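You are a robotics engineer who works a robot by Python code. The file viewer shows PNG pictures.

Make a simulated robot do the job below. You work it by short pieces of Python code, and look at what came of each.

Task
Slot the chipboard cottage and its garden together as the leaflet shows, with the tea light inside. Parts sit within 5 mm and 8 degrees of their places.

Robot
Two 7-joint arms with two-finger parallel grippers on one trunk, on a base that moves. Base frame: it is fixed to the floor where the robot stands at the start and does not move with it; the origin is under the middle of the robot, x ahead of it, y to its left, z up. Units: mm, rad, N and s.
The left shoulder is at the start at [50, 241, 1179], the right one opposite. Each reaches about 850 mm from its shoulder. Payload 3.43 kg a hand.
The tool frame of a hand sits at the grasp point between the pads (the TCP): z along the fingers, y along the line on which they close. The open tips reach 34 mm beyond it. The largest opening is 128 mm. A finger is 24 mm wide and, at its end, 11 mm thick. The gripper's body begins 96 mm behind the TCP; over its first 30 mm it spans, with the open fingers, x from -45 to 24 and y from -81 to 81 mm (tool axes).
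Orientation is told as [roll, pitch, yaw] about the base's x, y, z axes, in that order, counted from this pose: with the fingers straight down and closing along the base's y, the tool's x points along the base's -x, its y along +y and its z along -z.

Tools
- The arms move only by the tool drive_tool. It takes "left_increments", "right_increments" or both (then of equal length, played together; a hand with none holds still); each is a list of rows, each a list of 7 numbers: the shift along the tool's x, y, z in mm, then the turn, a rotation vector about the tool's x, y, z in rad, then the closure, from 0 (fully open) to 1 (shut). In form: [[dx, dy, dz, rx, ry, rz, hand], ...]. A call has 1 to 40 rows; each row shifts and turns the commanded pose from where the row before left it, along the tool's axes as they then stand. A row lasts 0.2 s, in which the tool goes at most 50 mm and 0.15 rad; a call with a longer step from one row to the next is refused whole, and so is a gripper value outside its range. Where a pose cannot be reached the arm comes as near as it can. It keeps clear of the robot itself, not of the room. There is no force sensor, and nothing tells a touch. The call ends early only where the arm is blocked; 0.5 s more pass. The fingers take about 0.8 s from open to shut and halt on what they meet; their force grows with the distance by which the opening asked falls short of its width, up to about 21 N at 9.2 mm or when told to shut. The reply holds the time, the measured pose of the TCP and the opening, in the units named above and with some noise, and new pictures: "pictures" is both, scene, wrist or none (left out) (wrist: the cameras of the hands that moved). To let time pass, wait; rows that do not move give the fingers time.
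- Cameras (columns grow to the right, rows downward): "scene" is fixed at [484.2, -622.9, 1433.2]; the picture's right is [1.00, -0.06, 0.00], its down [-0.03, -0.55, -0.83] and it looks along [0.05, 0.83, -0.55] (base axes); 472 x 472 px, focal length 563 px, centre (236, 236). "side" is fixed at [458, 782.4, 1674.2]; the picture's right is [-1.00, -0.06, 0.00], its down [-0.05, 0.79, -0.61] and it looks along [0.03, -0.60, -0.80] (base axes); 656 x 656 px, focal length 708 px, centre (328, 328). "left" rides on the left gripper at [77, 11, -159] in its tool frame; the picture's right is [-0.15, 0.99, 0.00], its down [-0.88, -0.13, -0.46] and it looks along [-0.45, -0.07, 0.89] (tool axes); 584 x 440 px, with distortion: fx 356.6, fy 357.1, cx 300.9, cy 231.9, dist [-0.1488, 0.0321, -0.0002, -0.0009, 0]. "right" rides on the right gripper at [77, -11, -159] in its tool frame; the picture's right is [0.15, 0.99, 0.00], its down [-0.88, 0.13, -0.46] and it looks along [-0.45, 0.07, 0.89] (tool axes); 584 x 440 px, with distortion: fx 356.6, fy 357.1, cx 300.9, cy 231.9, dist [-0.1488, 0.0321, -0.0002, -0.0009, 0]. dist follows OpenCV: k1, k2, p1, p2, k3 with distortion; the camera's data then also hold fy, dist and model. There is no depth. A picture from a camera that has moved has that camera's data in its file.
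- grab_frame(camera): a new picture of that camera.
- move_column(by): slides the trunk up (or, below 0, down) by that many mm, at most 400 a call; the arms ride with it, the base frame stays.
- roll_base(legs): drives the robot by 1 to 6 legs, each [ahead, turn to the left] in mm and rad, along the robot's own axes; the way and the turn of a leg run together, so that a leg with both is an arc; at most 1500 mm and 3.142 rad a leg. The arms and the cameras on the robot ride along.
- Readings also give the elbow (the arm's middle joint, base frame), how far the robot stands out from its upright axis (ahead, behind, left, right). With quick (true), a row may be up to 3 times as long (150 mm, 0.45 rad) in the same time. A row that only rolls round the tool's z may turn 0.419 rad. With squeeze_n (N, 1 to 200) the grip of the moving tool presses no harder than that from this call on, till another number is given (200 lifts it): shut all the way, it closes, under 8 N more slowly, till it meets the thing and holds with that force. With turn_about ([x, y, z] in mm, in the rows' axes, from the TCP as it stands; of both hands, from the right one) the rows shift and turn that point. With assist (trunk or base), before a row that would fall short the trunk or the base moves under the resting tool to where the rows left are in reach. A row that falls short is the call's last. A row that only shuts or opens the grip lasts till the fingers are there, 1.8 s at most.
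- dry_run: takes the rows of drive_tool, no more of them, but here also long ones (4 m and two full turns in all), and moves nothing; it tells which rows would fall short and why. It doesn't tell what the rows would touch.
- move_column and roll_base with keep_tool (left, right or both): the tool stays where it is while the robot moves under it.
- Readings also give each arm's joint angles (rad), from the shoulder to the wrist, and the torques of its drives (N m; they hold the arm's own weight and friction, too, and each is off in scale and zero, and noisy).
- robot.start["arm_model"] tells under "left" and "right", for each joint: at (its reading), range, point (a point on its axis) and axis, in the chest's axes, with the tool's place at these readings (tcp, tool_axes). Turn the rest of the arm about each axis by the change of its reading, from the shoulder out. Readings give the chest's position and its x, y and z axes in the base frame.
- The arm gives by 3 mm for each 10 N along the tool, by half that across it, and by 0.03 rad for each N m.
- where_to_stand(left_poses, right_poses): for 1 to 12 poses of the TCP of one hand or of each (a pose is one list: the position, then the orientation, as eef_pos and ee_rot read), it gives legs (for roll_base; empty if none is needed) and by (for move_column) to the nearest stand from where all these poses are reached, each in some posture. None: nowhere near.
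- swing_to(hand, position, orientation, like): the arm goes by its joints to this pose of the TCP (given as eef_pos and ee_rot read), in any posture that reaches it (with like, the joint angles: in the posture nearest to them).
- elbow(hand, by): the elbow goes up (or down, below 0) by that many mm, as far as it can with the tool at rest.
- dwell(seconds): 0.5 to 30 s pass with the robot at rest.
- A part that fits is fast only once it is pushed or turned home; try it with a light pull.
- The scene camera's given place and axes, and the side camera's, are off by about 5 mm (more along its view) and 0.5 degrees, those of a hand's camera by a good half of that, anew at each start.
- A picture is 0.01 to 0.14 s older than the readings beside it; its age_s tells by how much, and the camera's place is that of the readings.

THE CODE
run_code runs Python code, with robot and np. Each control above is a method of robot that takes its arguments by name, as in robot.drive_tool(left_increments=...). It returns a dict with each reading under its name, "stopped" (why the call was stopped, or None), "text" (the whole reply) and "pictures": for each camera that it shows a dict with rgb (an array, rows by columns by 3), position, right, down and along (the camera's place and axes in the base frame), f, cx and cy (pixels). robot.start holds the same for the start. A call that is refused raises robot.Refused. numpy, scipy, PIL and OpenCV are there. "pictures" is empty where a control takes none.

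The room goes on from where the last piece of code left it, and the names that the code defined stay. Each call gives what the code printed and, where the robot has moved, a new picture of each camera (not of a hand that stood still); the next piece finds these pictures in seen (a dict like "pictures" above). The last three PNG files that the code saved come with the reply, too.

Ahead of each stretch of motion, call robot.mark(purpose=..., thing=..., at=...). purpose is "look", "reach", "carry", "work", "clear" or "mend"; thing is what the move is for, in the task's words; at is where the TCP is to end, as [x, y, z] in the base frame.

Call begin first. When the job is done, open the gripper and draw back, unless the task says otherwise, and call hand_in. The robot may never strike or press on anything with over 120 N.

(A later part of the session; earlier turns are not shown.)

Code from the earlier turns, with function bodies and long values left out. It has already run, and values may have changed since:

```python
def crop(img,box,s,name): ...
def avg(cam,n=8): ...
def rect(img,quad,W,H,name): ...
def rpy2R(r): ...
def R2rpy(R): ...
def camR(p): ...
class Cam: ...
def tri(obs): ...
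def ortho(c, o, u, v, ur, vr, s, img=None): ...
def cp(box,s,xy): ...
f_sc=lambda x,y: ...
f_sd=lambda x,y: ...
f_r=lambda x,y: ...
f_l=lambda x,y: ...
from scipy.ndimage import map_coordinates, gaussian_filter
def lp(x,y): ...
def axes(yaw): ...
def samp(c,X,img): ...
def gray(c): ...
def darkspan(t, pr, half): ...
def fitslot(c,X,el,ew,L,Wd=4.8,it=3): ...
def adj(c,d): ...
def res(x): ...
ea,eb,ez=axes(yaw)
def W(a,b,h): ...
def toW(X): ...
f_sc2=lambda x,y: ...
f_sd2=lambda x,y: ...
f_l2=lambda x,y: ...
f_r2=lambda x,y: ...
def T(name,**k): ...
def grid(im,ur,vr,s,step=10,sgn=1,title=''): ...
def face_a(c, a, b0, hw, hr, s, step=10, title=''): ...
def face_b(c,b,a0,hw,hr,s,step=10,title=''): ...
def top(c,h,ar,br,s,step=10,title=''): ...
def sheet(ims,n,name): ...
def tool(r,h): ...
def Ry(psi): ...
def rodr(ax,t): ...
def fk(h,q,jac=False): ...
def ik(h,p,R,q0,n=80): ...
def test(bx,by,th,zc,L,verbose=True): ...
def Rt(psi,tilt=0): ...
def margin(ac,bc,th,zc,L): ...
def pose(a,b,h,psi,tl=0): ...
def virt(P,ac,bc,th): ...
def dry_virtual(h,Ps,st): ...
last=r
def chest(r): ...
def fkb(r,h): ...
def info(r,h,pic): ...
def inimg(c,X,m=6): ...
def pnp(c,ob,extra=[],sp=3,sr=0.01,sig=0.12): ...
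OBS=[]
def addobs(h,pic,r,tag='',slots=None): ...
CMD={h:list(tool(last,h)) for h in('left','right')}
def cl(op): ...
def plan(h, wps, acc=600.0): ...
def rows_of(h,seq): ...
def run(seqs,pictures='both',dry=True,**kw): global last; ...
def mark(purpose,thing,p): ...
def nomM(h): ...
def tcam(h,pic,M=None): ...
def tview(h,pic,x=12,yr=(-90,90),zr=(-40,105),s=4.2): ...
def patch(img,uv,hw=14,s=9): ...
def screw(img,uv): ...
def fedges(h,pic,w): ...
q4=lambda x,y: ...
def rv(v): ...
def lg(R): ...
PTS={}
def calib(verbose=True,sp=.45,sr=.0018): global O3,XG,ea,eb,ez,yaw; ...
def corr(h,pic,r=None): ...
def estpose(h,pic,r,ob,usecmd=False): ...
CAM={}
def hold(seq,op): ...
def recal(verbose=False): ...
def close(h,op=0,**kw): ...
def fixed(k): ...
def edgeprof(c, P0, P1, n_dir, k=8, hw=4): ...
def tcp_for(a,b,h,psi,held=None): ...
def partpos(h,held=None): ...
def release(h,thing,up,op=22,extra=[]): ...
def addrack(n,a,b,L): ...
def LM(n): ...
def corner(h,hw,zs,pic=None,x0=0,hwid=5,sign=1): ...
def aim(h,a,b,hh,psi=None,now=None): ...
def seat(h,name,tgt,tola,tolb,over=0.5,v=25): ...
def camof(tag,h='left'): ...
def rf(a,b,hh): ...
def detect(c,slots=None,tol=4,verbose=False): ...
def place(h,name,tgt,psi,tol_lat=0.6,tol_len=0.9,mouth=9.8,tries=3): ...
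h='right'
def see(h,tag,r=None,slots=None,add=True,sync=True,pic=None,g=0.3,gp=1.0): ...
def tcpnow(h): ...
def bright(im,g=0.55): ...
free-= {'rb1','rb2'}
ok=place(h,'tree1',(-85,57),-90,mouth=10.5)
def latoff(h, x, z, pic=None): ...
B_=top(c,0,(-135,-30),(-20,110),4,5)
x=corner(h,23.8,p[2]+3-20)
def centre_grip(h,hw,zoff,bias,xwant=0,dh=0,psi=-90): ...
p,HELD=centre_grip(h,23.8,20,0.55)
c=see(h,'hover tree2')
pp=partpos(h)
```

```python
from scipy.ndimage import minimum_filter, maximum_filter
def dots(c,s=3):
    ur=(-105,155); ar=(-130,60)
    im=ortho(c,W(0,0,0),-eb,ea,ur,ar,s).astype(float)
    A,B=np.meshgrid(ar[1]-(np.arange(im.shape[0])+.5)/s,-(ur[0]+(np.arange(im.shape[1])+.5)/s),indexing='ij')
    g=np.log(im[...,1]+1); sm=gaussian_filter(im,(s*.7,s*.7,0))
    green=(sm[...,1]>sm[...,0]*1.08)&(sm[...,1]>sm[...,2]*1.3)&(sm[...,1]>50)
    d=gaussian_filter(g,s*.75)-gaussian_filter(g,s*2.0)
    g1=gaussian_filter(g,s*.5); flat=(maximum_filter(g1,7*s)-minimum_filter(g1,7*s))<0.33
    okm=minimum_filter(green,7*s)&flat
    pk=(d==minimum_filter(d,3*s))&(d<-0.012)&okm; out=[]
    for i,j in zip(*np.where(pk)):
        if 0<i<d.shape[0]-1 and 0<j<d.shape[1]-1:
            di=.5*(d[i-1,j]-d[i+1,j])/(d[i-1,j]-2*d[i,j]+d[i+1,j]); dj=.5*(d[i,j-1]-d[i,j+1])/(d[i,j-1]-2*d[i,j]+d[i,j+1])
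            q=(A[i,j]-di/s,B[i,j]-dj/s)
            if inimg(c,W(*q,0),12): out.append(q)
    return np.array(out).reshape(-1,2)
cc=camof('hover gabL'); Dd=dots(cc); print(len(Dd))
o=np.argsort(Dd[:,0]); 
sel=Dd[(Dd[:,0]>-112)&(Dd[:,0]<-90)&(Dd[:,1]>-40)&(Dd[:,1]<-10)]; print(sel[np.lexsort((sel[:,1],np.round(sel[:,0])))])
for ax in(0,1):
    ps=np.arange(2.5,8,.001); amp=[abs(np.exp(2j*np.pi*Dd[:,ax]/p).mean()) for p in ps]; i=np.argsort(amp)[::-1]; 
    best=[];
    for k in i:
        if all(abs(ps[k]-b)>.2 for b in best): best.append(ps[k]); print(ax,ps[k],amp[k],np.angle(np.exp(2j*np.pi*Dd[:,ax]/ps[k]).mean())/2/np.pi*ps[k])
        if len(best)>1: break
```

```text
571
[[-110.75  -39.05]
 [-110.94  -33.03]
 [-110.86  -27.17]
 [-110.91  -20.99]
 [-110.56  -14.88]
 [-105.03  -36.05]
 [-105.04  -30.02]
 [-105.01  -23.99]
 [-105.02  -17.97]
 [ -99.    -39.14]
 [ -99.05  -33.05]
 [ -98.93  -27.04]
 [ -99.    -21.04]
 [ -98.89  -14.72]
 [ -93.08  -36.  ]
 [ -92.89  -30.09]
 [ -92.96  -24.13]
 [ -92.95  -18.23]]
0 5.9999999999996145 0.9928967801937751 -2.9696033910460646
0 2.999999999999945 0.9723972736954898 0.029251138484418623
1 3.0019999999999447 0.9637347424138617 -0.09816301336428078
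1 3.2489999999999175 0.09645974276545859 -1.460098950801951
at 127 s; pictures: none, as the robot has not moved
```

```python
def dotobs(c,tol):
    Dd=dots(c); out={}
    if len(Dd)<15: return out
    def snap(Q):
        k=np.round((Q[:,0]+3)/6); off=np.where(k%2==0,3,0); return np.c_[6*k-3,6*np.round((Q[:,1]-off)/6)+off]
    med=np.median(Dd-snap(Dd),0); Sn=snap(Dd-med); good=np.linalg.norm(Dd-med-Sn,axis=1)<tol
    if good.sum()<15 or good.mean()<0.6 or np.abs(med).max()>2.2: return out
    idx=np.where(good)[0]; idx=idx[np.linspace(0,len(idx)-1,min(len(idx),40)).astype(int)]
    for i in idx:
        n=f'd{int(Sn[i,0])}_{int(Sn[i,1])}'; PTS[n]=(Sn[i,0],Sn[i,1],0.); out[n]=c.proj(W(*Dd[i],0))
    return out
def _see(h,tag,r=None,slots=None,add=True,sync=True,pic=None):
    r=r or last; pic=pic or r['pictures'][h]; c=corr(h,pic,r); ob=detect(c,slots,tol=3) if free else {}
    p,R,c,sd,e=estpose(h,pic,r,ob)
    if len(ob)<2: ob.update(dotobs(c,0.7)); p,R,c,sd,e=estpose(h,pic,r,ob)
    ob=detect(c,slots,tol=0.8) if free else {}; sl=list(ob); ob.update(dotobs(c,0.4)); p,R,c,sd,e=estpose(h,pic,r,ob,usecmd=len(ob)<3)
    if add: OBS.append(dict(h=h,pic=pic,r={k:v for k,v in r.items() if k not in('pictures','text')},ob=ob,tag=tag))
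    A=np.array([ea,eb,ez])
    print(f'[{tag}] {h} {sl}+{len(ob)-len(sl)} dots maxpx {e:.2f} tcp',toW(p),'+-',sd[:3],'vs cmd',A@(p-CMD[h][0]),A@lg(R@CMD[h][1].T)*1000,'vs read',A@(p-tool(r,h)[0]))
    CAM[h]=c
    if sync: CMD[h]=[p,R]
    return c
OBS.pop(); see(h,'hover tree2',g=0); print(partpos(h))
ok=place(h,'tree2',(-57,-103),-90,mouth=10.5)
c=CAM[h]; print(ok,corner(h,23.8,HELD[2]-20))
sheet([top(c,0,(-135,-10),(-160,-30),4,5)],1,'a.png')
```

```text
[hover tree2] right ['tree3', 'fenFR']+40 dots maxpx 0.52 tcp [ -59.19 -108.91   94.54] +- [0.09 0.12 0.07] vs cmd [0.06 0.06 0.12] [-1.38  1.74 -2.33] vs read [-1.89 -0.35  0.96]
[ -59.36 -109.1    16.57]
right 2 rows t 127.8 at [ -57.34 -101.84   89.48] err(a,b,h) [-0.48  1.01  1.01] rot mrad [-1.   1.  -3.2] open 2.6 q [ 1.5   0.46 -1.64  2.06 -1.67  1.52  0.02]
[mouth tree2 0] right ['tree3', 'fenFR']+40 dots maxpx 0.50 tcp [ -57.63 -104.     88.77] +- [0.08 0.11 0.07] vs cmd [-0.77 -1.15  0.3 ] [-1.08  2.85 -3.08] vs read [-0.29 -2.16 -0.71]
part [ -57.86 -104.13   10.8 ]
NOT LINED UP
right 1 rows t 128.5 at [ -55.59 -102.27   87.58] err(a,b,h) [ 1.27  0.71 -0.59] rot mrad [ 1.32  0.14 -2.28] open 2.6 q [ 1.5   0.46 -1.64  2.06 -1.67  1.51  0.02]
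[mouth tree2 1] right ['tree3', 'fenFR']+40 dots maxpx 0.34 tcp [ -57.35 -102.65   87.24] +- [0.08 0.1  0.07] vs cmd [-0.49  0.33 -0.93] [ 0.54  2.09 -2.59] vs read [-1.76 -0.38 -0.34]
part [ -57.58 -102.68    9.27]
right 3 rows t 129.4 at [ -55.97 -102.1    78.48] err(a,b,h) [1.38 0.55 1.01] rot mrad [-0.84 -1.48 -1.5 ] open 2.6 q [ 1.48  0.46 -1.65  2.06 -1.7   1.5   0.02]
[in tree2] right ['tree3', 'fenFR']+40 dots maxpx 0.43 tcp [ -56.91 -102.2    78.97] +- [0.07 0.09 0.07] vs cmd [0.44 0.45 1.49] [-2.4  -0.52 -1.11] vs read [-0.94 -0.1   0.48]
seated at [ -56.99 -102.45    1.  ]
True (0.1, 75)
at 129 s; pictures: scene, right, side, a.png
```

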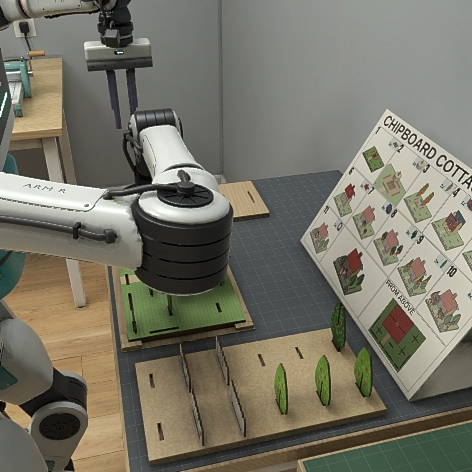

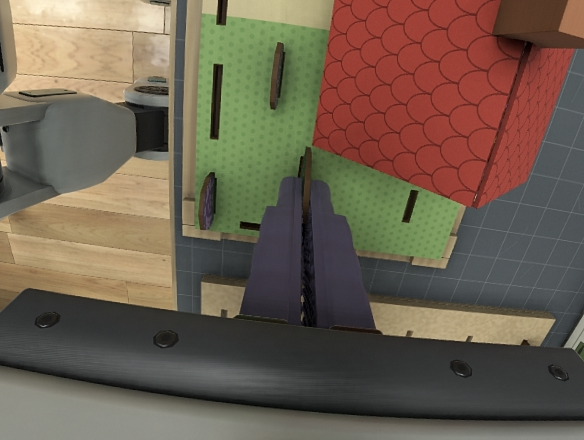

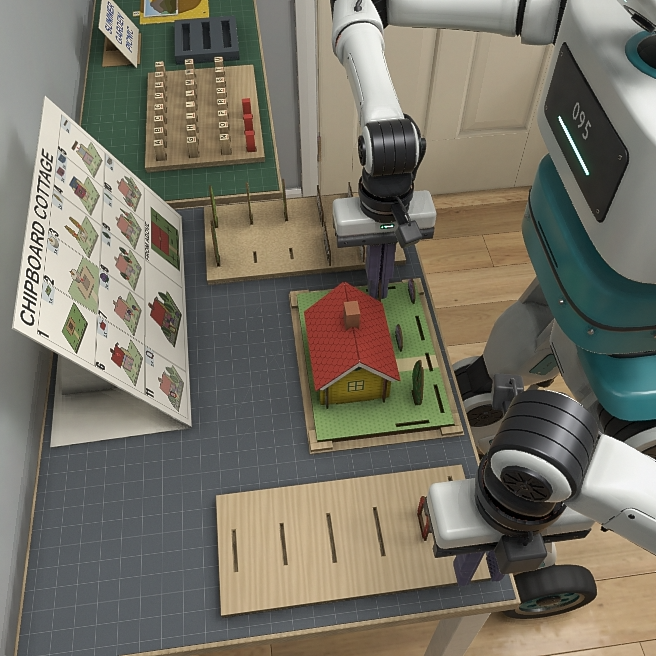

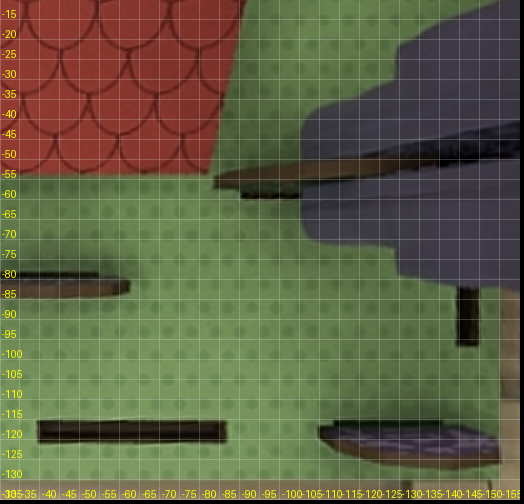

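```python
release(h,'tree',52,op=18)
c=see(h,'clear tree2',gp=0.3); B_=top(c,0,(-135,-10),(-160,-30),4,5)
mark('reach','tree',W(180,-245,74))
run({h:plan(h,[dict(p=W(20,-175,150),op=22,r=50),dict(p=W(180,-245,165),R=Rt(-90),r=36),dict(p=W(179.5,-245.5,74),v=140)])})
c=see(h,'at tree3')
p,HELD=centre_grip(h,23.8,20,0.55)
mark('carry','tree',tcp_for(23,-115,0,-90))
run({h:plan(h,[dict(p=W(p[0],p[1],p[2]+45),r=24,v=160),dict(p=tcp_for(80,-190,48,-90),R=Rt(-90),r=40),dict(p=tcp_for(21,-133,38,-90),r=12),dict(p=tcp_for(22,-119.5,17,-90),v=80)])})
c=see(h,'hover tree3'); pp=partpos(h); print(pp,corner(h,23.8,HELD[2]-20))
sheet([B_,top(c,0,(-90,60),(-160,-30),4,5)],2,'a.png')
```

```text
right 4 rows t 130.9 at [ -56.26 -100.41  131.78] err(a,b,h) [0.65 1.78 0.82] rot mrad [-1.12 -0.33  9.84] open 17.5 q [ 1.57  0.46 -1.56  2.07 -1.57  1.58  0.01]
[clear tree2] right ['tree3', 'fenFR']+40 dots maxpx 0.56 tcp [ -56.58 -102.39  130.18] +- [0.12 0.18 0.08] vs cmd [ 0.33 -0.19 -0.79] [-1.59  1.1   7.01] vs read [-0.33 -1.98 -1.61]
right 11 rows t 133.9 at [ 181.95 -245.39   74.38] err(a,b,h) [2.45 0.11 0.38] rot mrad [-2.01  2.99  7.8 ] open 21.6 q [ 1.47  0.47 -1.56  1.11 -1.64  1.5  -0.95]
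[at tree3] right []+0 dots maxpx 0.00 tcp [ 181.62 -245.66   74.37] +- [0.46 0.48 0.41] vs cmd [ 2.12 -0.16  0.37] [-1.83  2.37  6.86] vs read [-0.32 -0.27 -0.01]
part in tool 0.6 -2.4000000000000004
right 2 rows t 134.5 at [ 180.38 -243.97   74.88] err(a,b,h) [0.92 1.15 0.51] rot mrad [-2.   2.  -1.2] open 2.5 q [ 1.47  0.47 -1.57  1.12 -1.64  1.49 -0.94]
[grip] right []+0 dots maxpx 0.00 tcp [ 180.05 -244.39   74.69] +- [0.44 0.53 0.43] vs cmd [0.59 0.73 0.32] [-1.69  1.57 -0.87] vs read [-0.33 -0.42 -0.19]
held [-0.05  0.   77.69] band (0.65, 3.6)
right 9 rows t 136.7 at [  19.47 -119.71   95.28] err(a,b,h) [-2.53 -0.26  0.59] rot mrad [-3.   -5.   -1.19] open 2.9 q [ 1.53  0.47 -1.61  1.82 -1.62  1.52 -0.24]
[hover tree3] right ['fenR', 'fenFR']+40 dots maxpx 0.48 tcp [  19.73 -119.91   94.59] +- [0.1  0.11 0.1 ] vs cmd [-2.27 -0.46 -0.11] [ 0.   -2.86 -2.25] vs read [ 0.26 -0.2  -0.7 ]
[  19.95 -119.96   16.89] (2.2, 85)
at 137 s; pictures: scene, right, side, a.png
```

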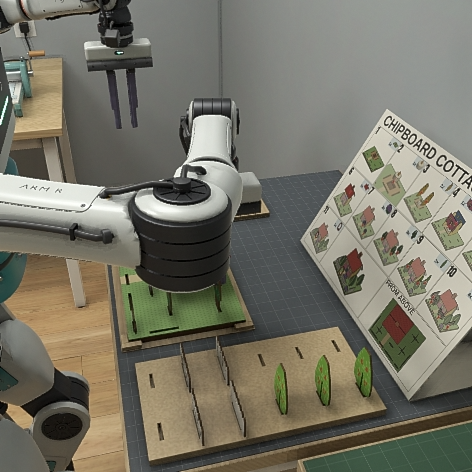

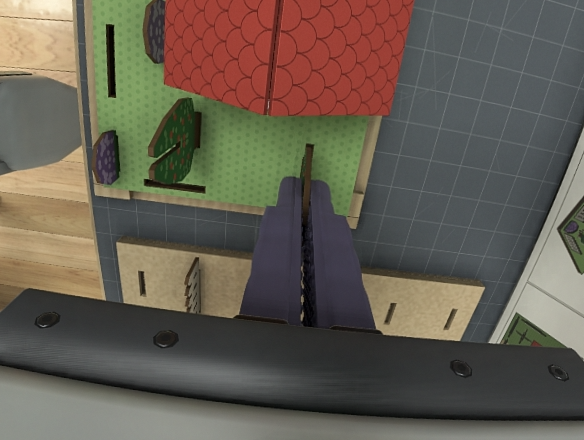

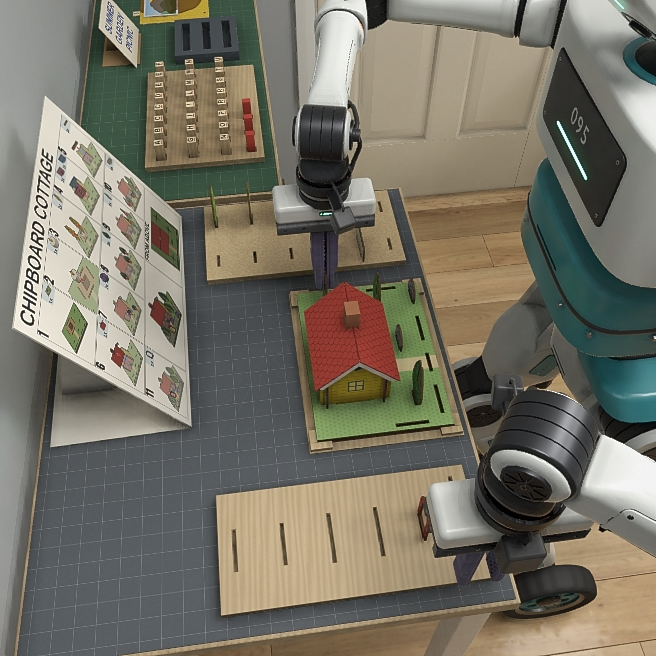

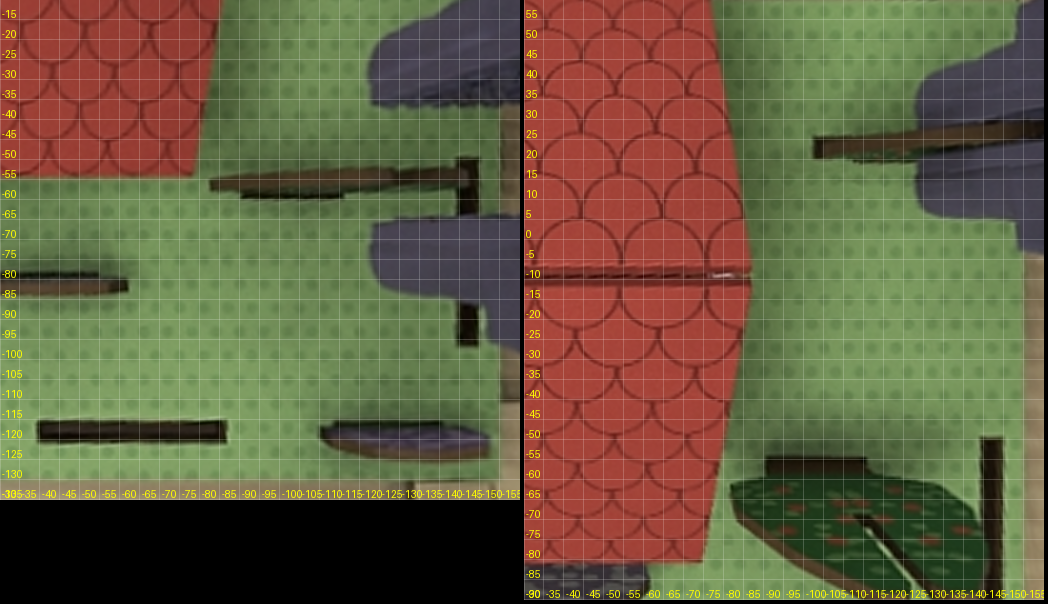

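```python
ok=place(h,'tree3',(23,-115),-90,mouth=10.5)
assert ok
T3=partpos(h)
release(h,'tree',52,op=18)
c=see(h,'clear tree3',gp=0.3); B_=top(c,0,(-90,60),(-160,-30),4,5)
mark('reach','tree cross piece',W(60,-318,67))
run({h:plan(h,[dict(p=W(60,-318,150),R=Rt(-90),op=22,r=36),dict(p=W(59.5,-318,67),v=140)])})
c=see(h,'at cross1'); p=tcpnow(h); x=corner(h,23.8,p[2]+11-20,x0=-17); print(x,latoff(h,22.3+x[0],p[2]+11-20))
sheet([B_,top(c,-3,(40,190),(-380,-230),4.5,5),face_a(c,118.5,-335,35,(-15,85),7,5)],3,'a.png')
```

```text
right 2 rows t 137.5 at [  24.25 -113.29   86.78] err(a,b,h) [ 1.41  1.66 -1.41] rot mrad [-3.   -5.   -1.19] open 2.9 q [ 1.52  0.45 -1.62  1.79 -1.64  1.51 -0.25]
[mouth tree3 0] right ['fenR', 'fenFR']+40 dots maxpx 0.34 tcp [  23.62 -114.46   88.15] +- [0.1  0.09 0.11] vs cmd [ 0.78  0.49 -0.04] [-0.06 -2.74 -1.69] vs read [-0.63 -1.18  1.37]
part [  23.84 -114.52   10.46]
NOT LINED UP
right 1 rows t 137.9 at [  22.9  -112.93   86.88] err(a,b,h) [ 0.03  1.97 -0.67] rot mrad [-2.99 -4.18 -0.69] open 2.9 q [ 1.52  0.45 -1.62  1.79 -1.64  1.51 -0.24]
[mouth tree3 1] right ['fenR', 'fenFR']+40 dots maxpx 0.51 tcp [  23.23 -114.     87.85] +- [0.1  0.1  0.11] vs cmd [0.36 0.89 0.29] [-1.69 -1.46 -1.12] vs read [ 0.33 -1.08  0.96]
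part [  23.4  -114.19   10.15]
right 3 rows t 138.8 at [  22.7  -115.03   76.48] err(a,b,h) [-0.52 -1.02 -0.71] rot mrad [-4.48 -3.74 -0.35] open 2.9 q [ 1.5   0.45 -1.63  1.79 -1.66  1.5  -0.24]
[in tree3] right ['fenFR']+40 dots maxpx 0.40 tcp [  22.63 -114.25   76.78] +- [0.08 0.09 0.1 ] vs cmd [-0.6  -0.25 -0.41] [-1.68 -0.29 -1.03] vs read [-0.07  0.78  0.3 ]
seated at [  22.75 -114.47   -0.91]
right 4 rows t 140.4 at [  22.97 -114.16  126.38] err(a,b,h) [ 0.34  0.09 -2.4 ] rot mrad [-3.98 -5.65 -0.03] open 18.0 q [ 1.58  0.46 -1.56  1.81 -1.57  1.58 -0.24]
[clear tree3] right ['fenR', 'fenFR']+40 dots maxpx 0.41 tcp [  21.81 -114.58  126.04] +- [0.15 0.15 0.12] vs cmd [-0.82 -0.33 -2.74] [-1.31 -2.83 -0.44] vs read [-1.16 -0.42 -0.35]
right 9 rows t 142.6 at [  60.38 -317.23   65.88] err(a,b,h) [ 0.88  0.77 -1.12] rot mrad [ 2.  -3.   1.8] open 21.6 q [ 1.45  0.94 -1.59  1.76 -1.67  1.46 -0.76]
[at cross1] right []+0 dots maxpx 0.00 tcp [  60.26 -317.11   66.2 ] +- [0.42 0.45 0.47] vs cmd [ 0.76  0.89 -0.8 ] [ 1.83 -2.82  1.58] vs read [-0.12  0.12  0.32]
(-18.3, 74) (-1.13, 3.05)
at 143 s; pictures: scene, right, side
```

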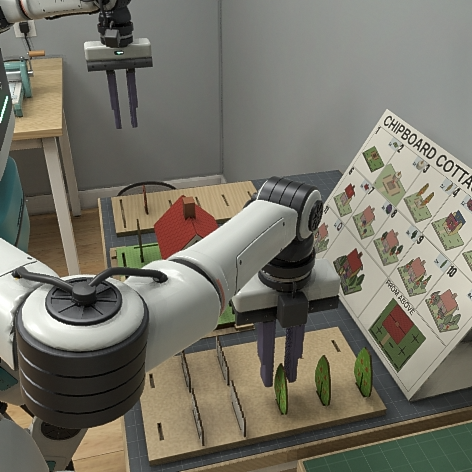

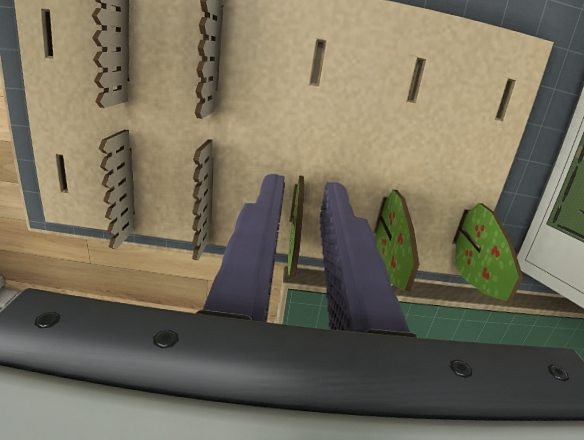

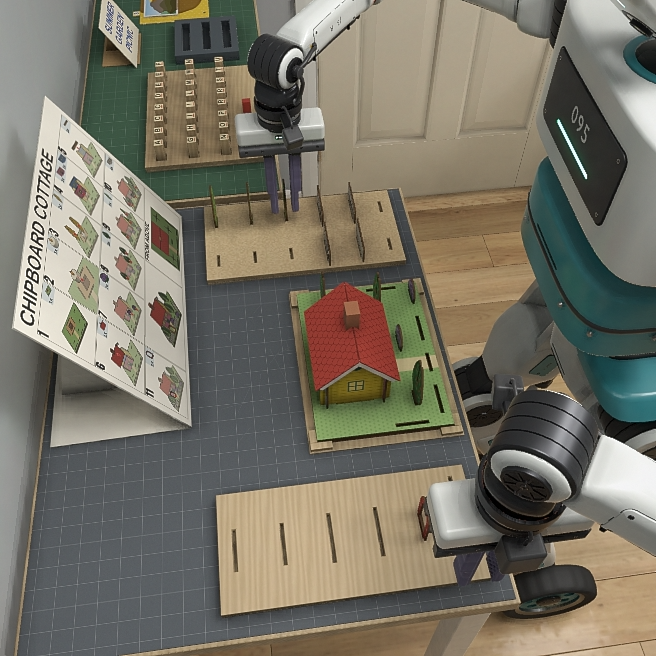

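```python
sheet([top(c,-3,(40,190),(-380,-230),4,5),face_a(c,118.5,-335,35,(-15,85),6,5),face_a(c,178.5,-335,35,(-15,85),6,5)],3,'a.png')
sd=fixed('side')
sheet([top(sd,84,(a-20,a+20),(b-20,b+20),9,5) for a,b in[(-85,57),(-57,-103),(23,-115)]]+[top(camof(t,'right'),84,(a-20,a+20),(b-20,b+20),9,5) for t,a,b in[('clear tree1',-85,57),('clear tree2',-57,-103),('clear tree3',23,-115)]],3,'b.png')
```

```text
at 143 s; pictures: a.png, b.png
```

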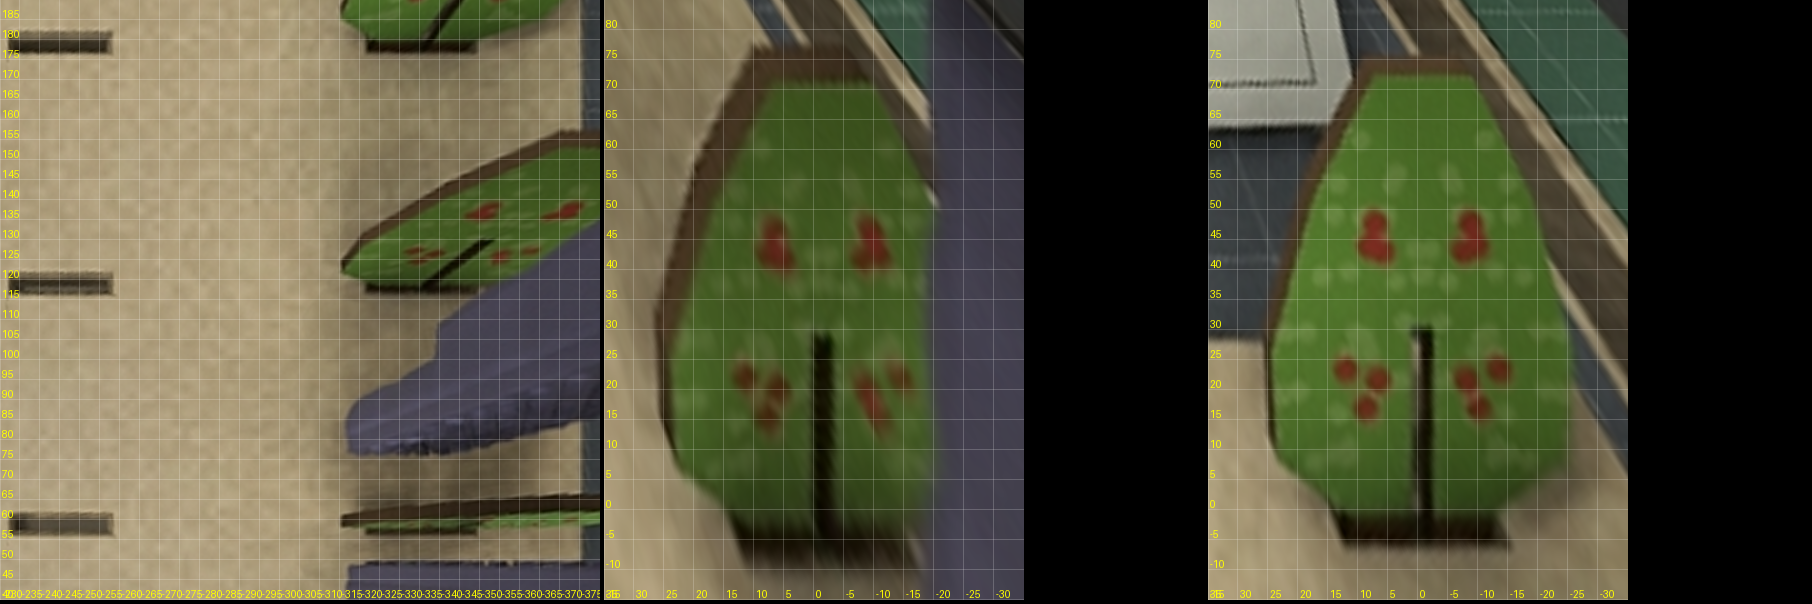

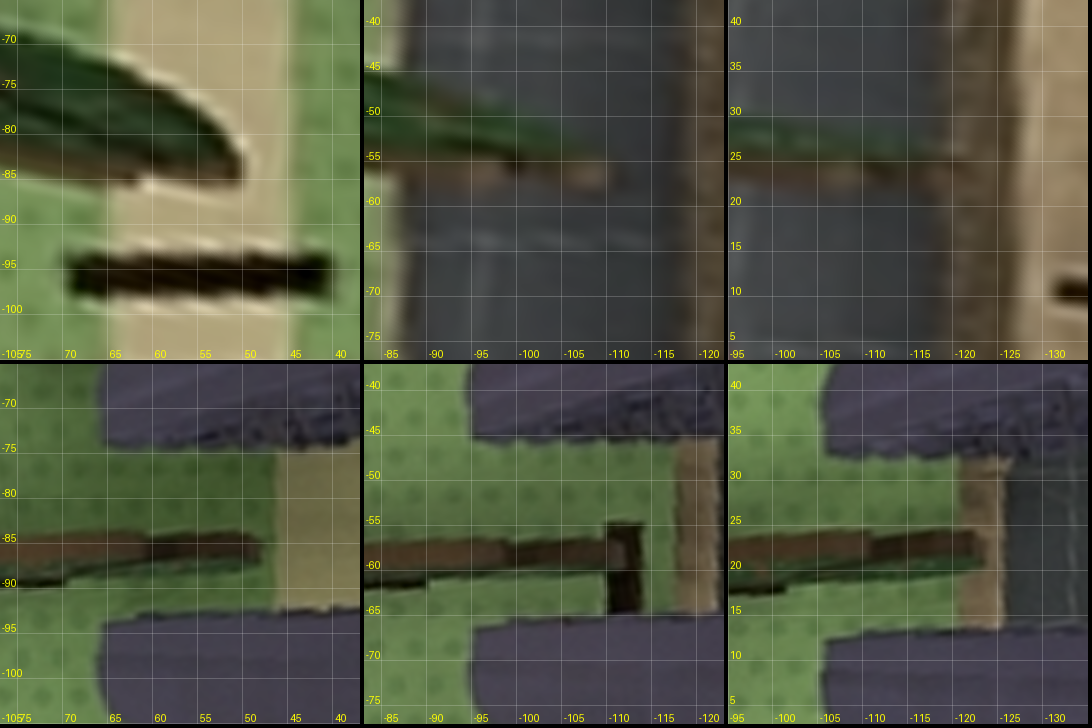

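```python
p,HELD=centre_grip(h,23.8,12,0.55,xwant=-17); HELD[2]+=8; PIC0=last['pictures'][h]
mark('carry','tree cross piece',tcp_for(-85.2,57.2,0,0))
wps=[dict(p=W(p[0],p[1],p[2]+80),r=45,v=170),dict(p=tcp_for(-110,-130,112,-45),R=Rt(-45),r=70),dict(p=tcp_for(-89,38,108,0),R=Rt(0),r=14),dict(p=tcp_for(-86.5,53,94,0),v=70)]
run({h:plan(h,wps)})
c=see(h,'hover cross1'); pp=partpos(h); print(pp,corner(h,23.8,HELD[2]-20,x0=HELD[0]))
sc=fixed('scene'); sd=fixed('side')
sheet([top(c,84,(-130,-60),(25,90),7,5),face_b(sc,pp[1]-1.5,-85,40,(60,190),4,5),face_b(sd,pp[1]+1.5,-85,40,(60,190),4,5)],3,'a.png')
```

```text
part in tool -18.3 -1.68
right 2 rows t 143.3 at [  59.8  -318.65   65.68] err(a,b,h) [ 1.05 -0.37 -0.52] rot mrad [ 3.  -3.   1.8] open 2.5 q [ 1.45  0.95 -1.59  1.76 -1.67  1.46 -0.77]
[grip] right []+0 dots maxpx 0.00 tcp [  59.42 -318.63   65.9 ] +- [0.49 0.42 0.44] vs cmd [ 0.67 -0.35 -0.3 ] [ 2.1  -2.32  0.68] vs read [-0.38  0.02  0.21]
held [-16.15   0.    68.9 ] band (0.37, 3.05)
right 17 rows t 147.1 at [-104.13   54.06  170.88] err(a,b,h) [-1.48  1.06 -0.01] rot mrad [-1.01  4.    6.01] open 2.5 q [ 1.66 -0.07 -1.48  1.77 -1.47  1.63 -1.32]
[hover cross1] right ['rw2', 'rw1', 'fenL', 'fenFL', 'arch', 'fenR', 'rbm', 'fenFR']+40 dots maxpx 0.33 tcp [-104.24   52.38  170.94] +- [0.12 0.1  0.1 ] vs cmd [-1.59 -0.62  0.04] [-1.74  3.21  3.78] vs read [-0.11 -1.68  0.05]
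[-88.34  52.31  93.99] (-16.05, 19)
at 147 s; pictures: scene, right, side, a.png
```

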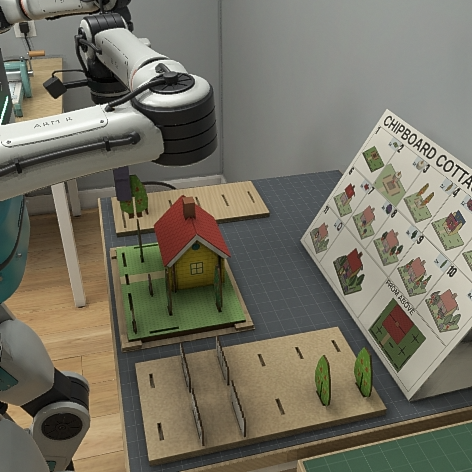

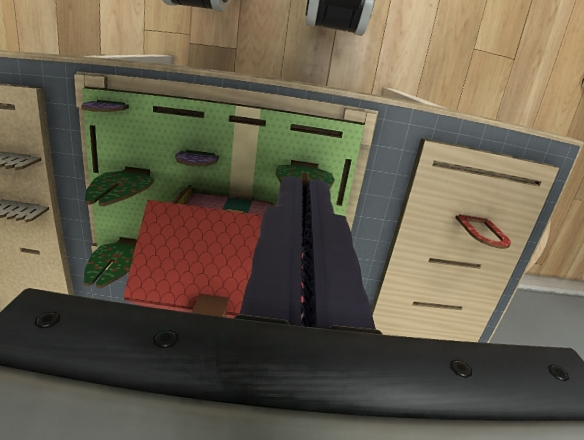

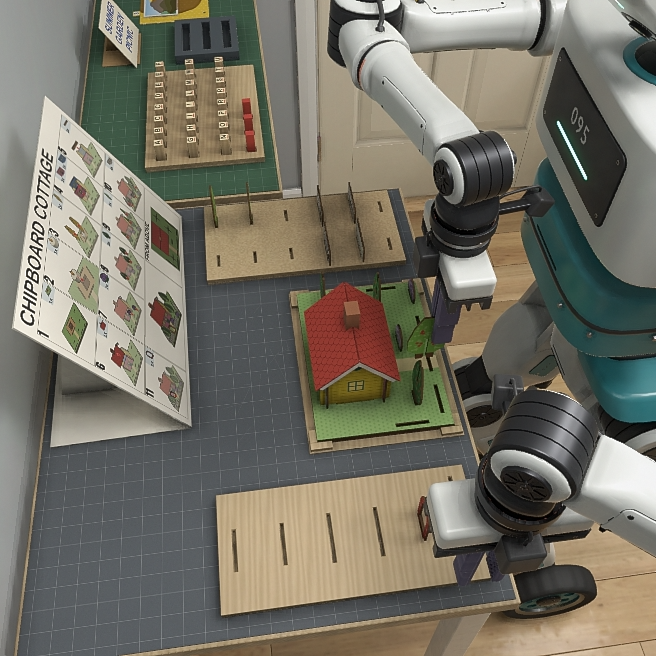

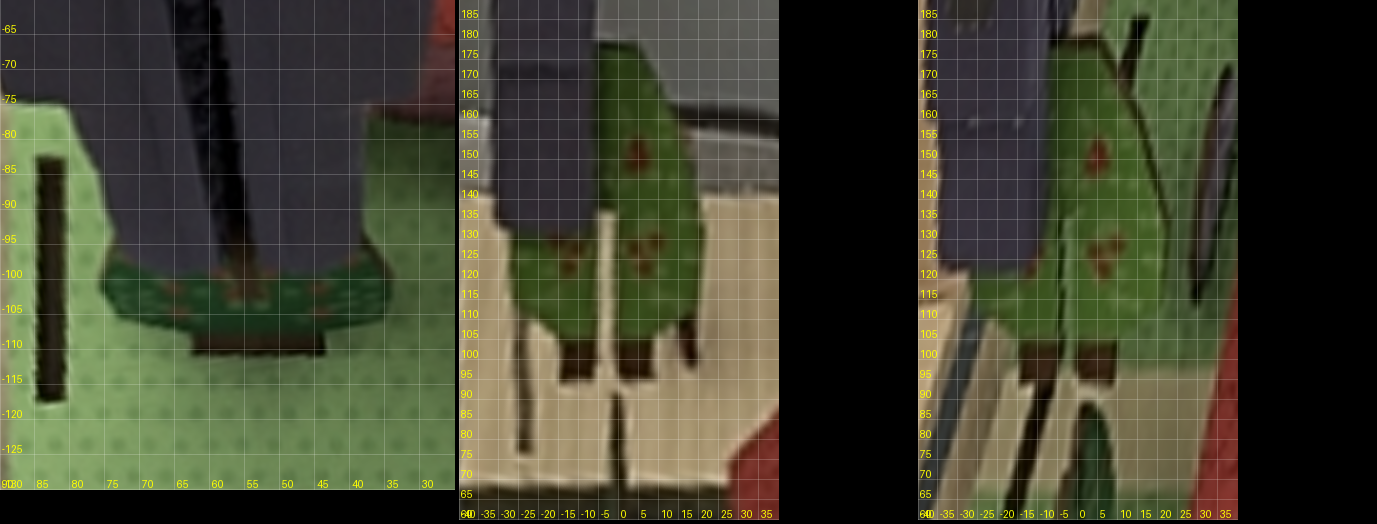

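```python
def crossviews(a0,b0,hr=(-5,150)):
    pp=partpos(h); sc=fixed('scene'); sd=fixed('side')
    return [face_b(sc,pp[1]-1.5,a0,40,hr,4,5),face_b(sd,pp[1]+1.5,a0,40,hr,4,5)]
def cross_down(T):
    run({h:plan(h,[dict(**aim(h,T[0],T[1],86.5,0),v=30)])}); see(h,'top cross'); pp=partpos(h); print('part',pp)
    e=np.array(T)-pp[:2]; assert np.abs(e).max()<2
    t=pp[:2]+0.7*e
    run({h:plan(h,[dict(**aim(h,*t,82),v=25,r=1),dict(**aim(h,*t,50),v=40)])}); see(h,'mid cross'); pp=partpos(h); print('part',pp); return pp
pp=cross_down((-85.1,57.2))
sheet(crossviews(-85,57),2,'a.png')
```

```text
right 2 rows t 147.9 at [-102.02   56.61  163.98] err(a,b,h) [-0.94 -0.65  0.55] rot mrad [-1.01  4.    6.01] open 2.5 q [ 1.65 -0.08 -1.5   1.75 -1.48  1.62 -1.33]
[top cross] right ['rw2', 'rw1', 'fenL', 'fenFL', 'arch', 'fenR', 'rbm', 'fenFR']+40 dots maxpx 0.43 tcp [-101.33   56.9   164.48] +- [0.13 0.1  0.1 ] vs cmd [-0.26 -0.35  1.05] [-1.35  1.14  3.98] vs read [0.68 0.3  0.49]
part [-85.27  56.86  87.56]
right 6 rows t 149.4 at [-100.28   57.7   127.68] err(a,b,h) [0.93 0.56 0.77] rot mrad [-0.61  3.66  4.81] open 2.5 q [ 1.59 -0.08 -1.57  1.76 -1.55  1.57 -1.33]
[mid cross] right ['rw2', 'rw1', 'fenFL', 'arch', 'fenR', 'rbm', 'fenFR']+40 dots maxpx 0.45 tcp [-100.97   57.07  128.05] +- [0.08 0.07 0.09] vs cmd [ 0.24 -0.07  1.14] [0.3  2.42 2.05] vs read [-0.69 -0.63  0.37]
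part [-85.03  57.11  51.11]
at 149 s; pictures: scene, right, side, a.png
```

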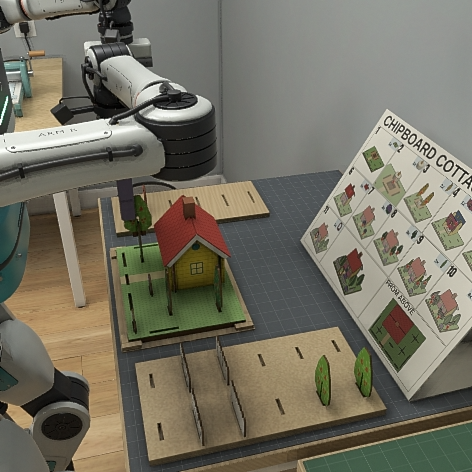

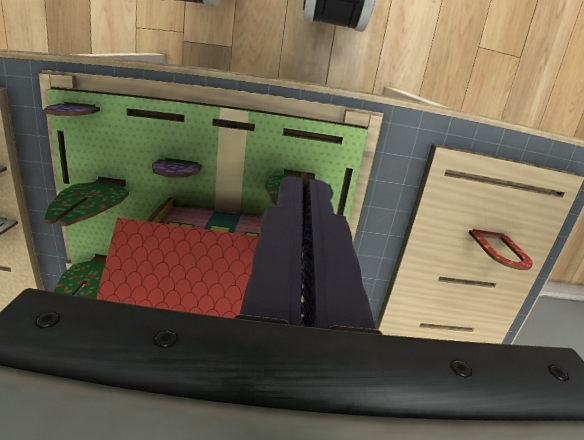

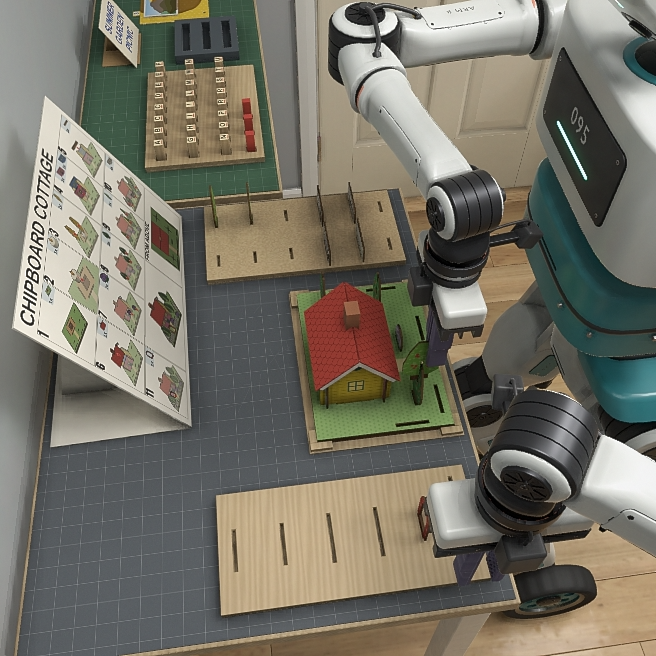

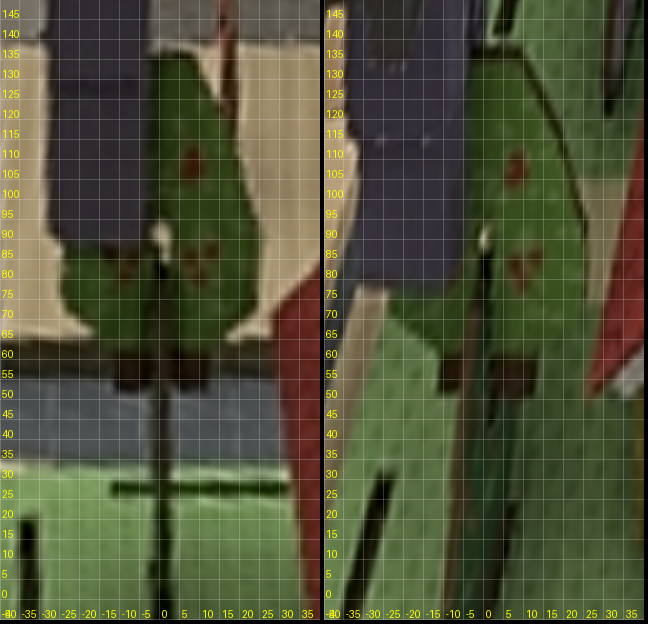

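```python
run({h:plan(h,[dict(**aim(h,-85.2,57.1,36),v=25,r=1),dict(**aim(h,-85.2,57.1,0),v=35)])}); see(h,'in cross1'); pp=partpos(h); print(pp)
sheet(crossviews(-85,57,(-5,120)),2,'a.png')
```

```text
right 9 rows t 151.5 at [-100.69   56.66   76.88] err(a,b,h) [ 0.45 -0.4  -0.06] rot mrad [-0.69  0.93  4.2 ] open 2.5 q [ 1.51 -0.08 -1.67  1.75 -1.64  1.49 -1.33]
[in cross1] right ['rw1', 'fenFL', 'arch', 'fenR', 'fenFR']+40 dots maxpx 0.68 tcp [-100.88   56.94   77.93] +- [0.05 0.05 0.08] vs cmd [ 0.26 -0.11  0.99] [-2.14  1.93  0.95] vs read [-0.19  0.29  1.05]
[-84.96  56.8    0.99]
at 151 s; pictures: scene, right, side, a.png
```

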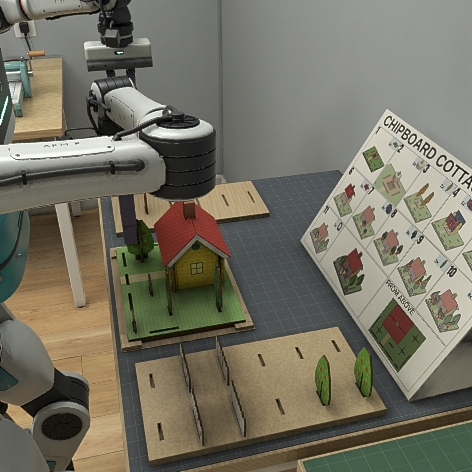

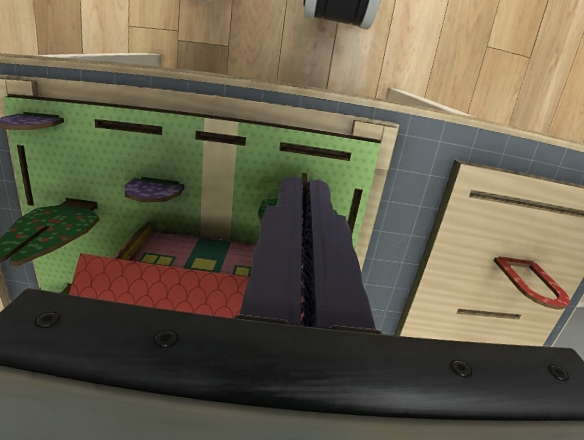

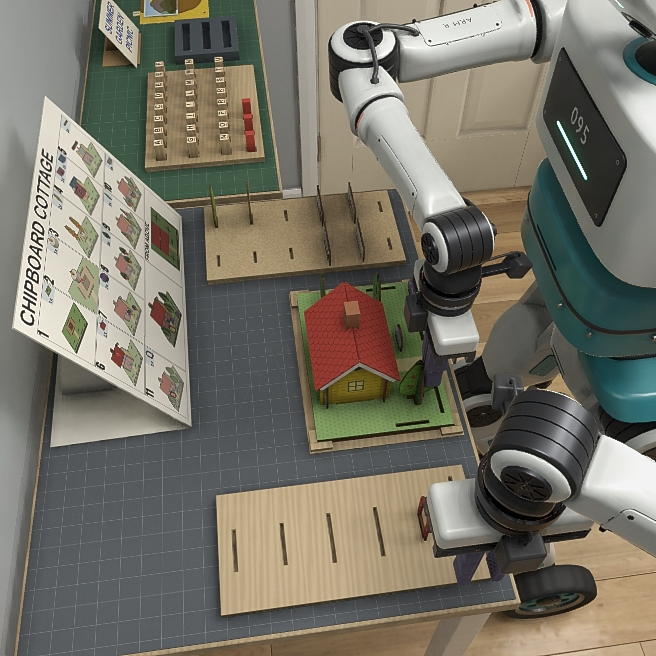

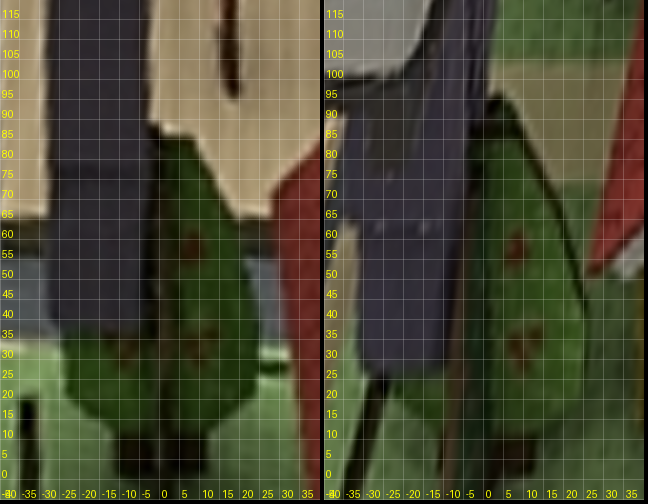

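```python
def release2(h,thing,d,op):
    p=CMD[h][0]+d; mark('clear',thing,p)
    return run({h:[(CMD[h][0],CMD[h][1],cl(op))]+plan(h,[dict(p=p,op=op)])})
release2(h,'tree cross piece',54*ez-4*ea,18)
c=see(h,'clear cross1',gp=0.3)
sc=fixed('scene'); sd=fixed('side'); ims=[face_b(sc,55.5,-85,40,(-5,120),4,5),face_b(sd,58.5,-85,40,(-5,120),4,5)]
mark('reach','tree cross piece',W(120,-318,67))
run({h:plan(h,[dict(p=W(-85,-140,150),R=Rt(-42),op=22,r=70),dict(p=W(120,-318,155),R=Rt(-90),r=38),dict(p=W(119.5,-318.3,67),v=140)])})
c=see(h,'at cross2')
p,HELD=centre_grip(h,23.8,12,0.5,xwant=-17); HELD[2]+=8
mark('carry','tree cross piece',tcp_for(-57.3,-102.7,0,0))
wps=[dict(p=W(p[0],p[1],p[2]+95),r=50,v=170),dict(p=tcp_for(-61,-122,108,0),R=Rt(0),r=14),dict(p=tcp_for(-58.5,-107,94,0),v=70)]
run({h:plan(h,wps)})
c=see(h,'hover cross2'); pp=partpos(h); print(pp,corner(h,23.8,HELD[2]-20,x0=HELD[0]))
sheet(ims+crossviews(-57,-103,(60,185)),4,'a.png')
```

```text
right 5 rows t 153.4 at [-103.43   58.81  127.58] err(a,b,h) [ 1.45  1.87 -4.35] rot mrad [-0.05  0.35  3.91] open 18.4 q [ 1.59 -0.08 -1.57  1.77 -1.55  1.57 -1.32]
[clear cross1] right ['rw2', 'rw1', 'fenFL', 'arch', 'fenR', 'rbm', 'fenFR']+40 dots maxpx 0.59 tcp [-104.37   57.82  128.11] +- [0.09 0.06 0.08] vs cmd [ 0.52  0.87 -3.82] [ 0.06 -0.81  0.69] vs read [-0.93 -0.99  0.53]
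right 16 rows t 157.0 at [ 119.19 -316.82   64.18] err(a,b,h) [-0.31  1.48 -2.82] rot mrad [ 6.   -4.    0.79] open 22.4 q [ 1.49  0.79 -1.64  1.48 -1.61  1.44 -0.9 ]
[at cross2] right []+0 dots maxpx 0.00 tcp [ 119.4  -317.26   64.19] +- [0.46 0.5  0.46] vs cmd [-0.1   1.04 -2.81] [ 5.39 -2.9   1.33] vs read [ 0.21 -0.45  0.01]
part in tool -17.6 0.17000000000000004
right 1 rows t 158.0 at [ 119.01 -316.68   64.18] err(a,b,h) [-0.39  0.58 -0.01] rot mrad [ 4.38 -3.13  0.39] open 2.9 q [ 1.49  0.79 -1.64  1.48 -1.61  1.44 -0.9 ]
[grip] right []+0 dots maxpx 0.00 tcp [ 119.25 -317.04   64.  ] +- [0.47 0.47 0.44] vs cmd [-0.15  0.22 -0.19] [ 3.86 -2.15  0.1 ] vs read [ 0.23 -0.36 -0.19]
held [-18.05   0.    67.  ] band (0.47, 2.85)
right 17 rows t 161.9 at [ -76.79 -108.82  171.68] err(a,b,h) [-0.24 -1.82  2.69] rot mrad [ 3.  3. -3.] open 2.9 q [ 1.65  0.48 -1.48  2.13 -1.44  1.64 -1.5 ]
[hover cross2] right ['fenFL', 'arch', 'fenR', 'rg1', 'fenFR']+40 dots maxpx 0.40 tcp [ -76.25 -108.67  171.05] +- [0.17 0.16 0.1 ] vs cmd [ 0.3  -1.67  2.05] [-0.68  2.01 -5.07] vs read [ 0.54  0.15 -0.64]
[ -58.35 -108.81   96.01] (-18.0, 17)
at 162 s; pictures: scene, right, side, a.png
```

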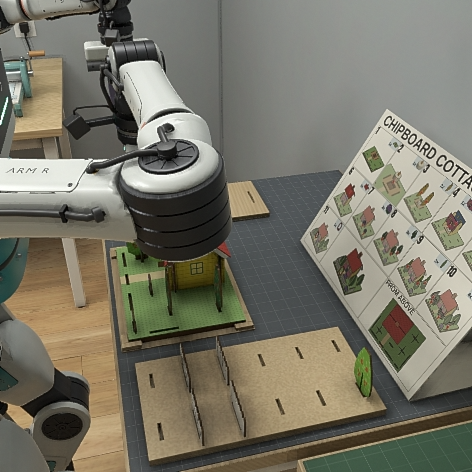

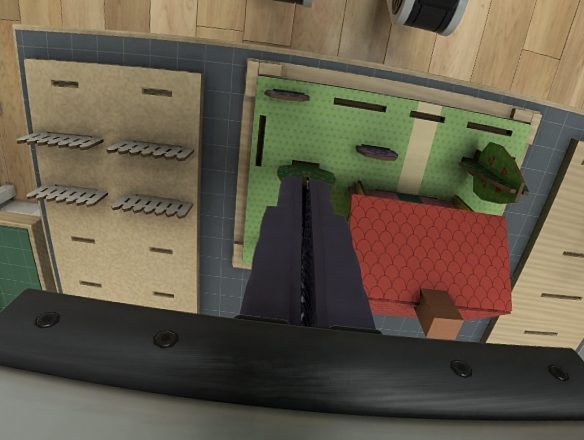

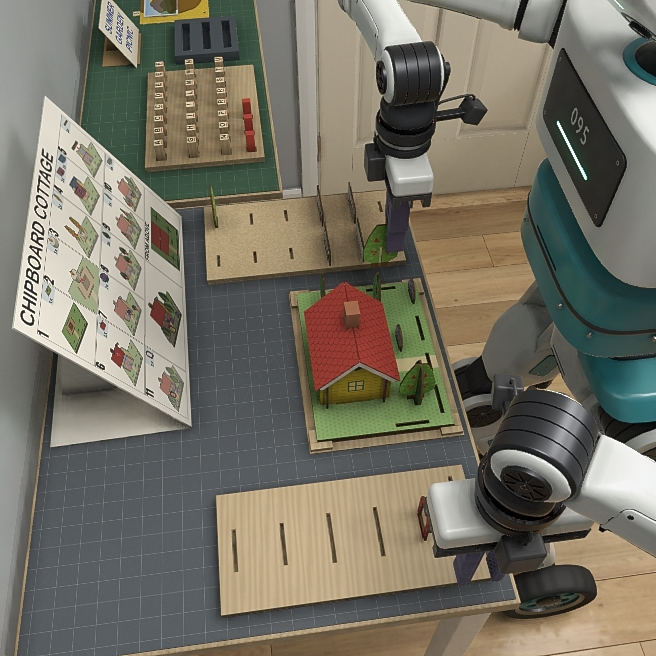

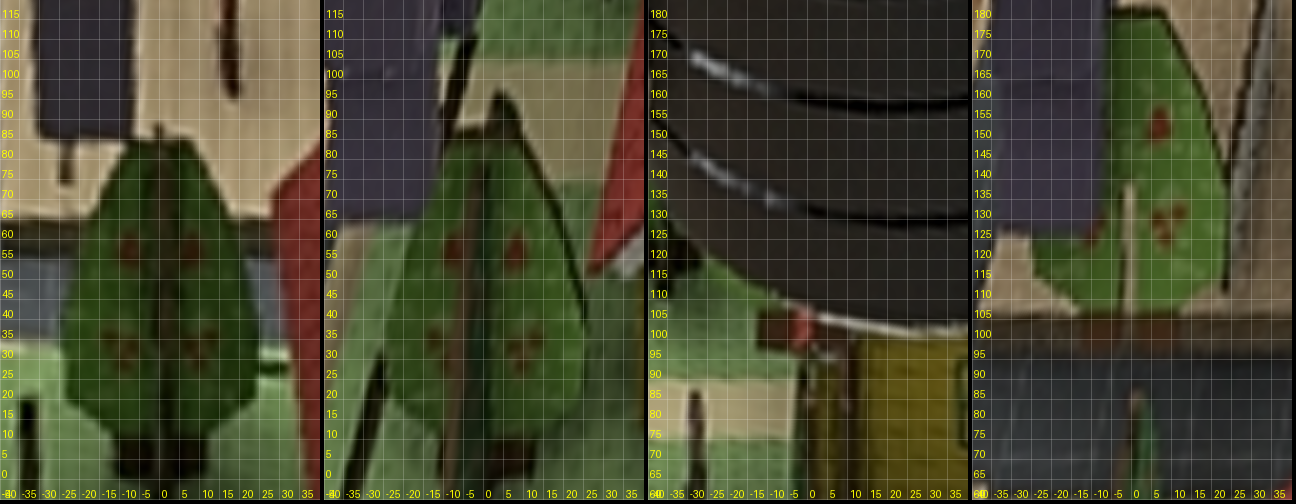

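```python
def cross_in(T,name):
    pp=partpos(h); e=np.array(T)-pp[:2]; assert np.abs(e).max()<1.5
    t=pp[:2]+0.7*e
    run({h:plan(h,[dict(**aim(h,*t,44),v=25,r=1),dict(**aim(h,*t,-0.3),v=35)])}); see(h,'in '+name); print('part',partpos(h))
T=(-57.2,-102.7)
pp=cross_down(T); ims=crossviews(-57,-103,(-5,150))
cross_in(T,'cross2')
sheet(ims+crossviews(-57,-103,(-5,150)),4,'a.png')
```

```text
right 3 rows t 162.9 at [ -74.99 -102.04  161.28] err(a,b,h) [ 0.15  0.56 -0.24] rot mrad [ 3.  3. -3.] open 2.9 q [ 1.63  0.46 -1.49  2.12 -1.46  1.63 -1.49]
[top cross] right ['fenFL', 'arch', 'fenR', 'rg1', 'fenFR']+40 dots maxpx 0.30 tcp [ -74.37 -102.65  161.27] +- [0.14 0.11 0.1 ] vs cmd [ 0.77 -0.05 -0.26] [ 1.16  2.6  -5.74] vs read [ 0.62 -0.61 -0.02]
part [ -56.52 -102.67   86.22]
right 6 rows t 164.6 at [ -75.38 -102.48  124.48] err(a,b,h) [-0.53  0.2  -0.56] rot mrad [ 2.66  2.21 -1.28] open 2.9 q [ 1.57  0.47 -1.57  2.13 -1.57  1.56 -1.49]
[mid cross] right ['fenFL', 'arch', 'fenR', 'fenFR']+40 dots maxpx 0.30 tcp [ -75.05 -102.8   124.59] +- [0.11 0.09 0.08] vs cmd [-0.2  -0.13 -0.45] [ 2.48  1.04 -3.51] vs read [ 0.33 -0.32  0.11]
part [ -57.14 -102.68   49.56]
right 8 rows t 166.5 at [ -76.27 -101.8    75.38] err(a,b,h) [-1.18  1.01  0.65] rot mrad [ 1.92  1.9  -0.22] open 2.9 q [ 1.48  0.46 -1.66  2.12 -1.71  1.5  -1.49]
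[in cross2] right ['fenFL', 'arch', 'fenR', 'fenFR']+40 dots maxpx 0.60 tcp [ -75.55 -102.71   75.33] +- [0.06 0.05 0.06] vs cmd [-0.45  0.1   0.59] [-0.49  1.02 -2.84] vs read [ 0.72 -0.91 -0.06]
part [ -57.65 -102.77    0.29]
at 167 s; pictures: scene, right, side, a.png
```

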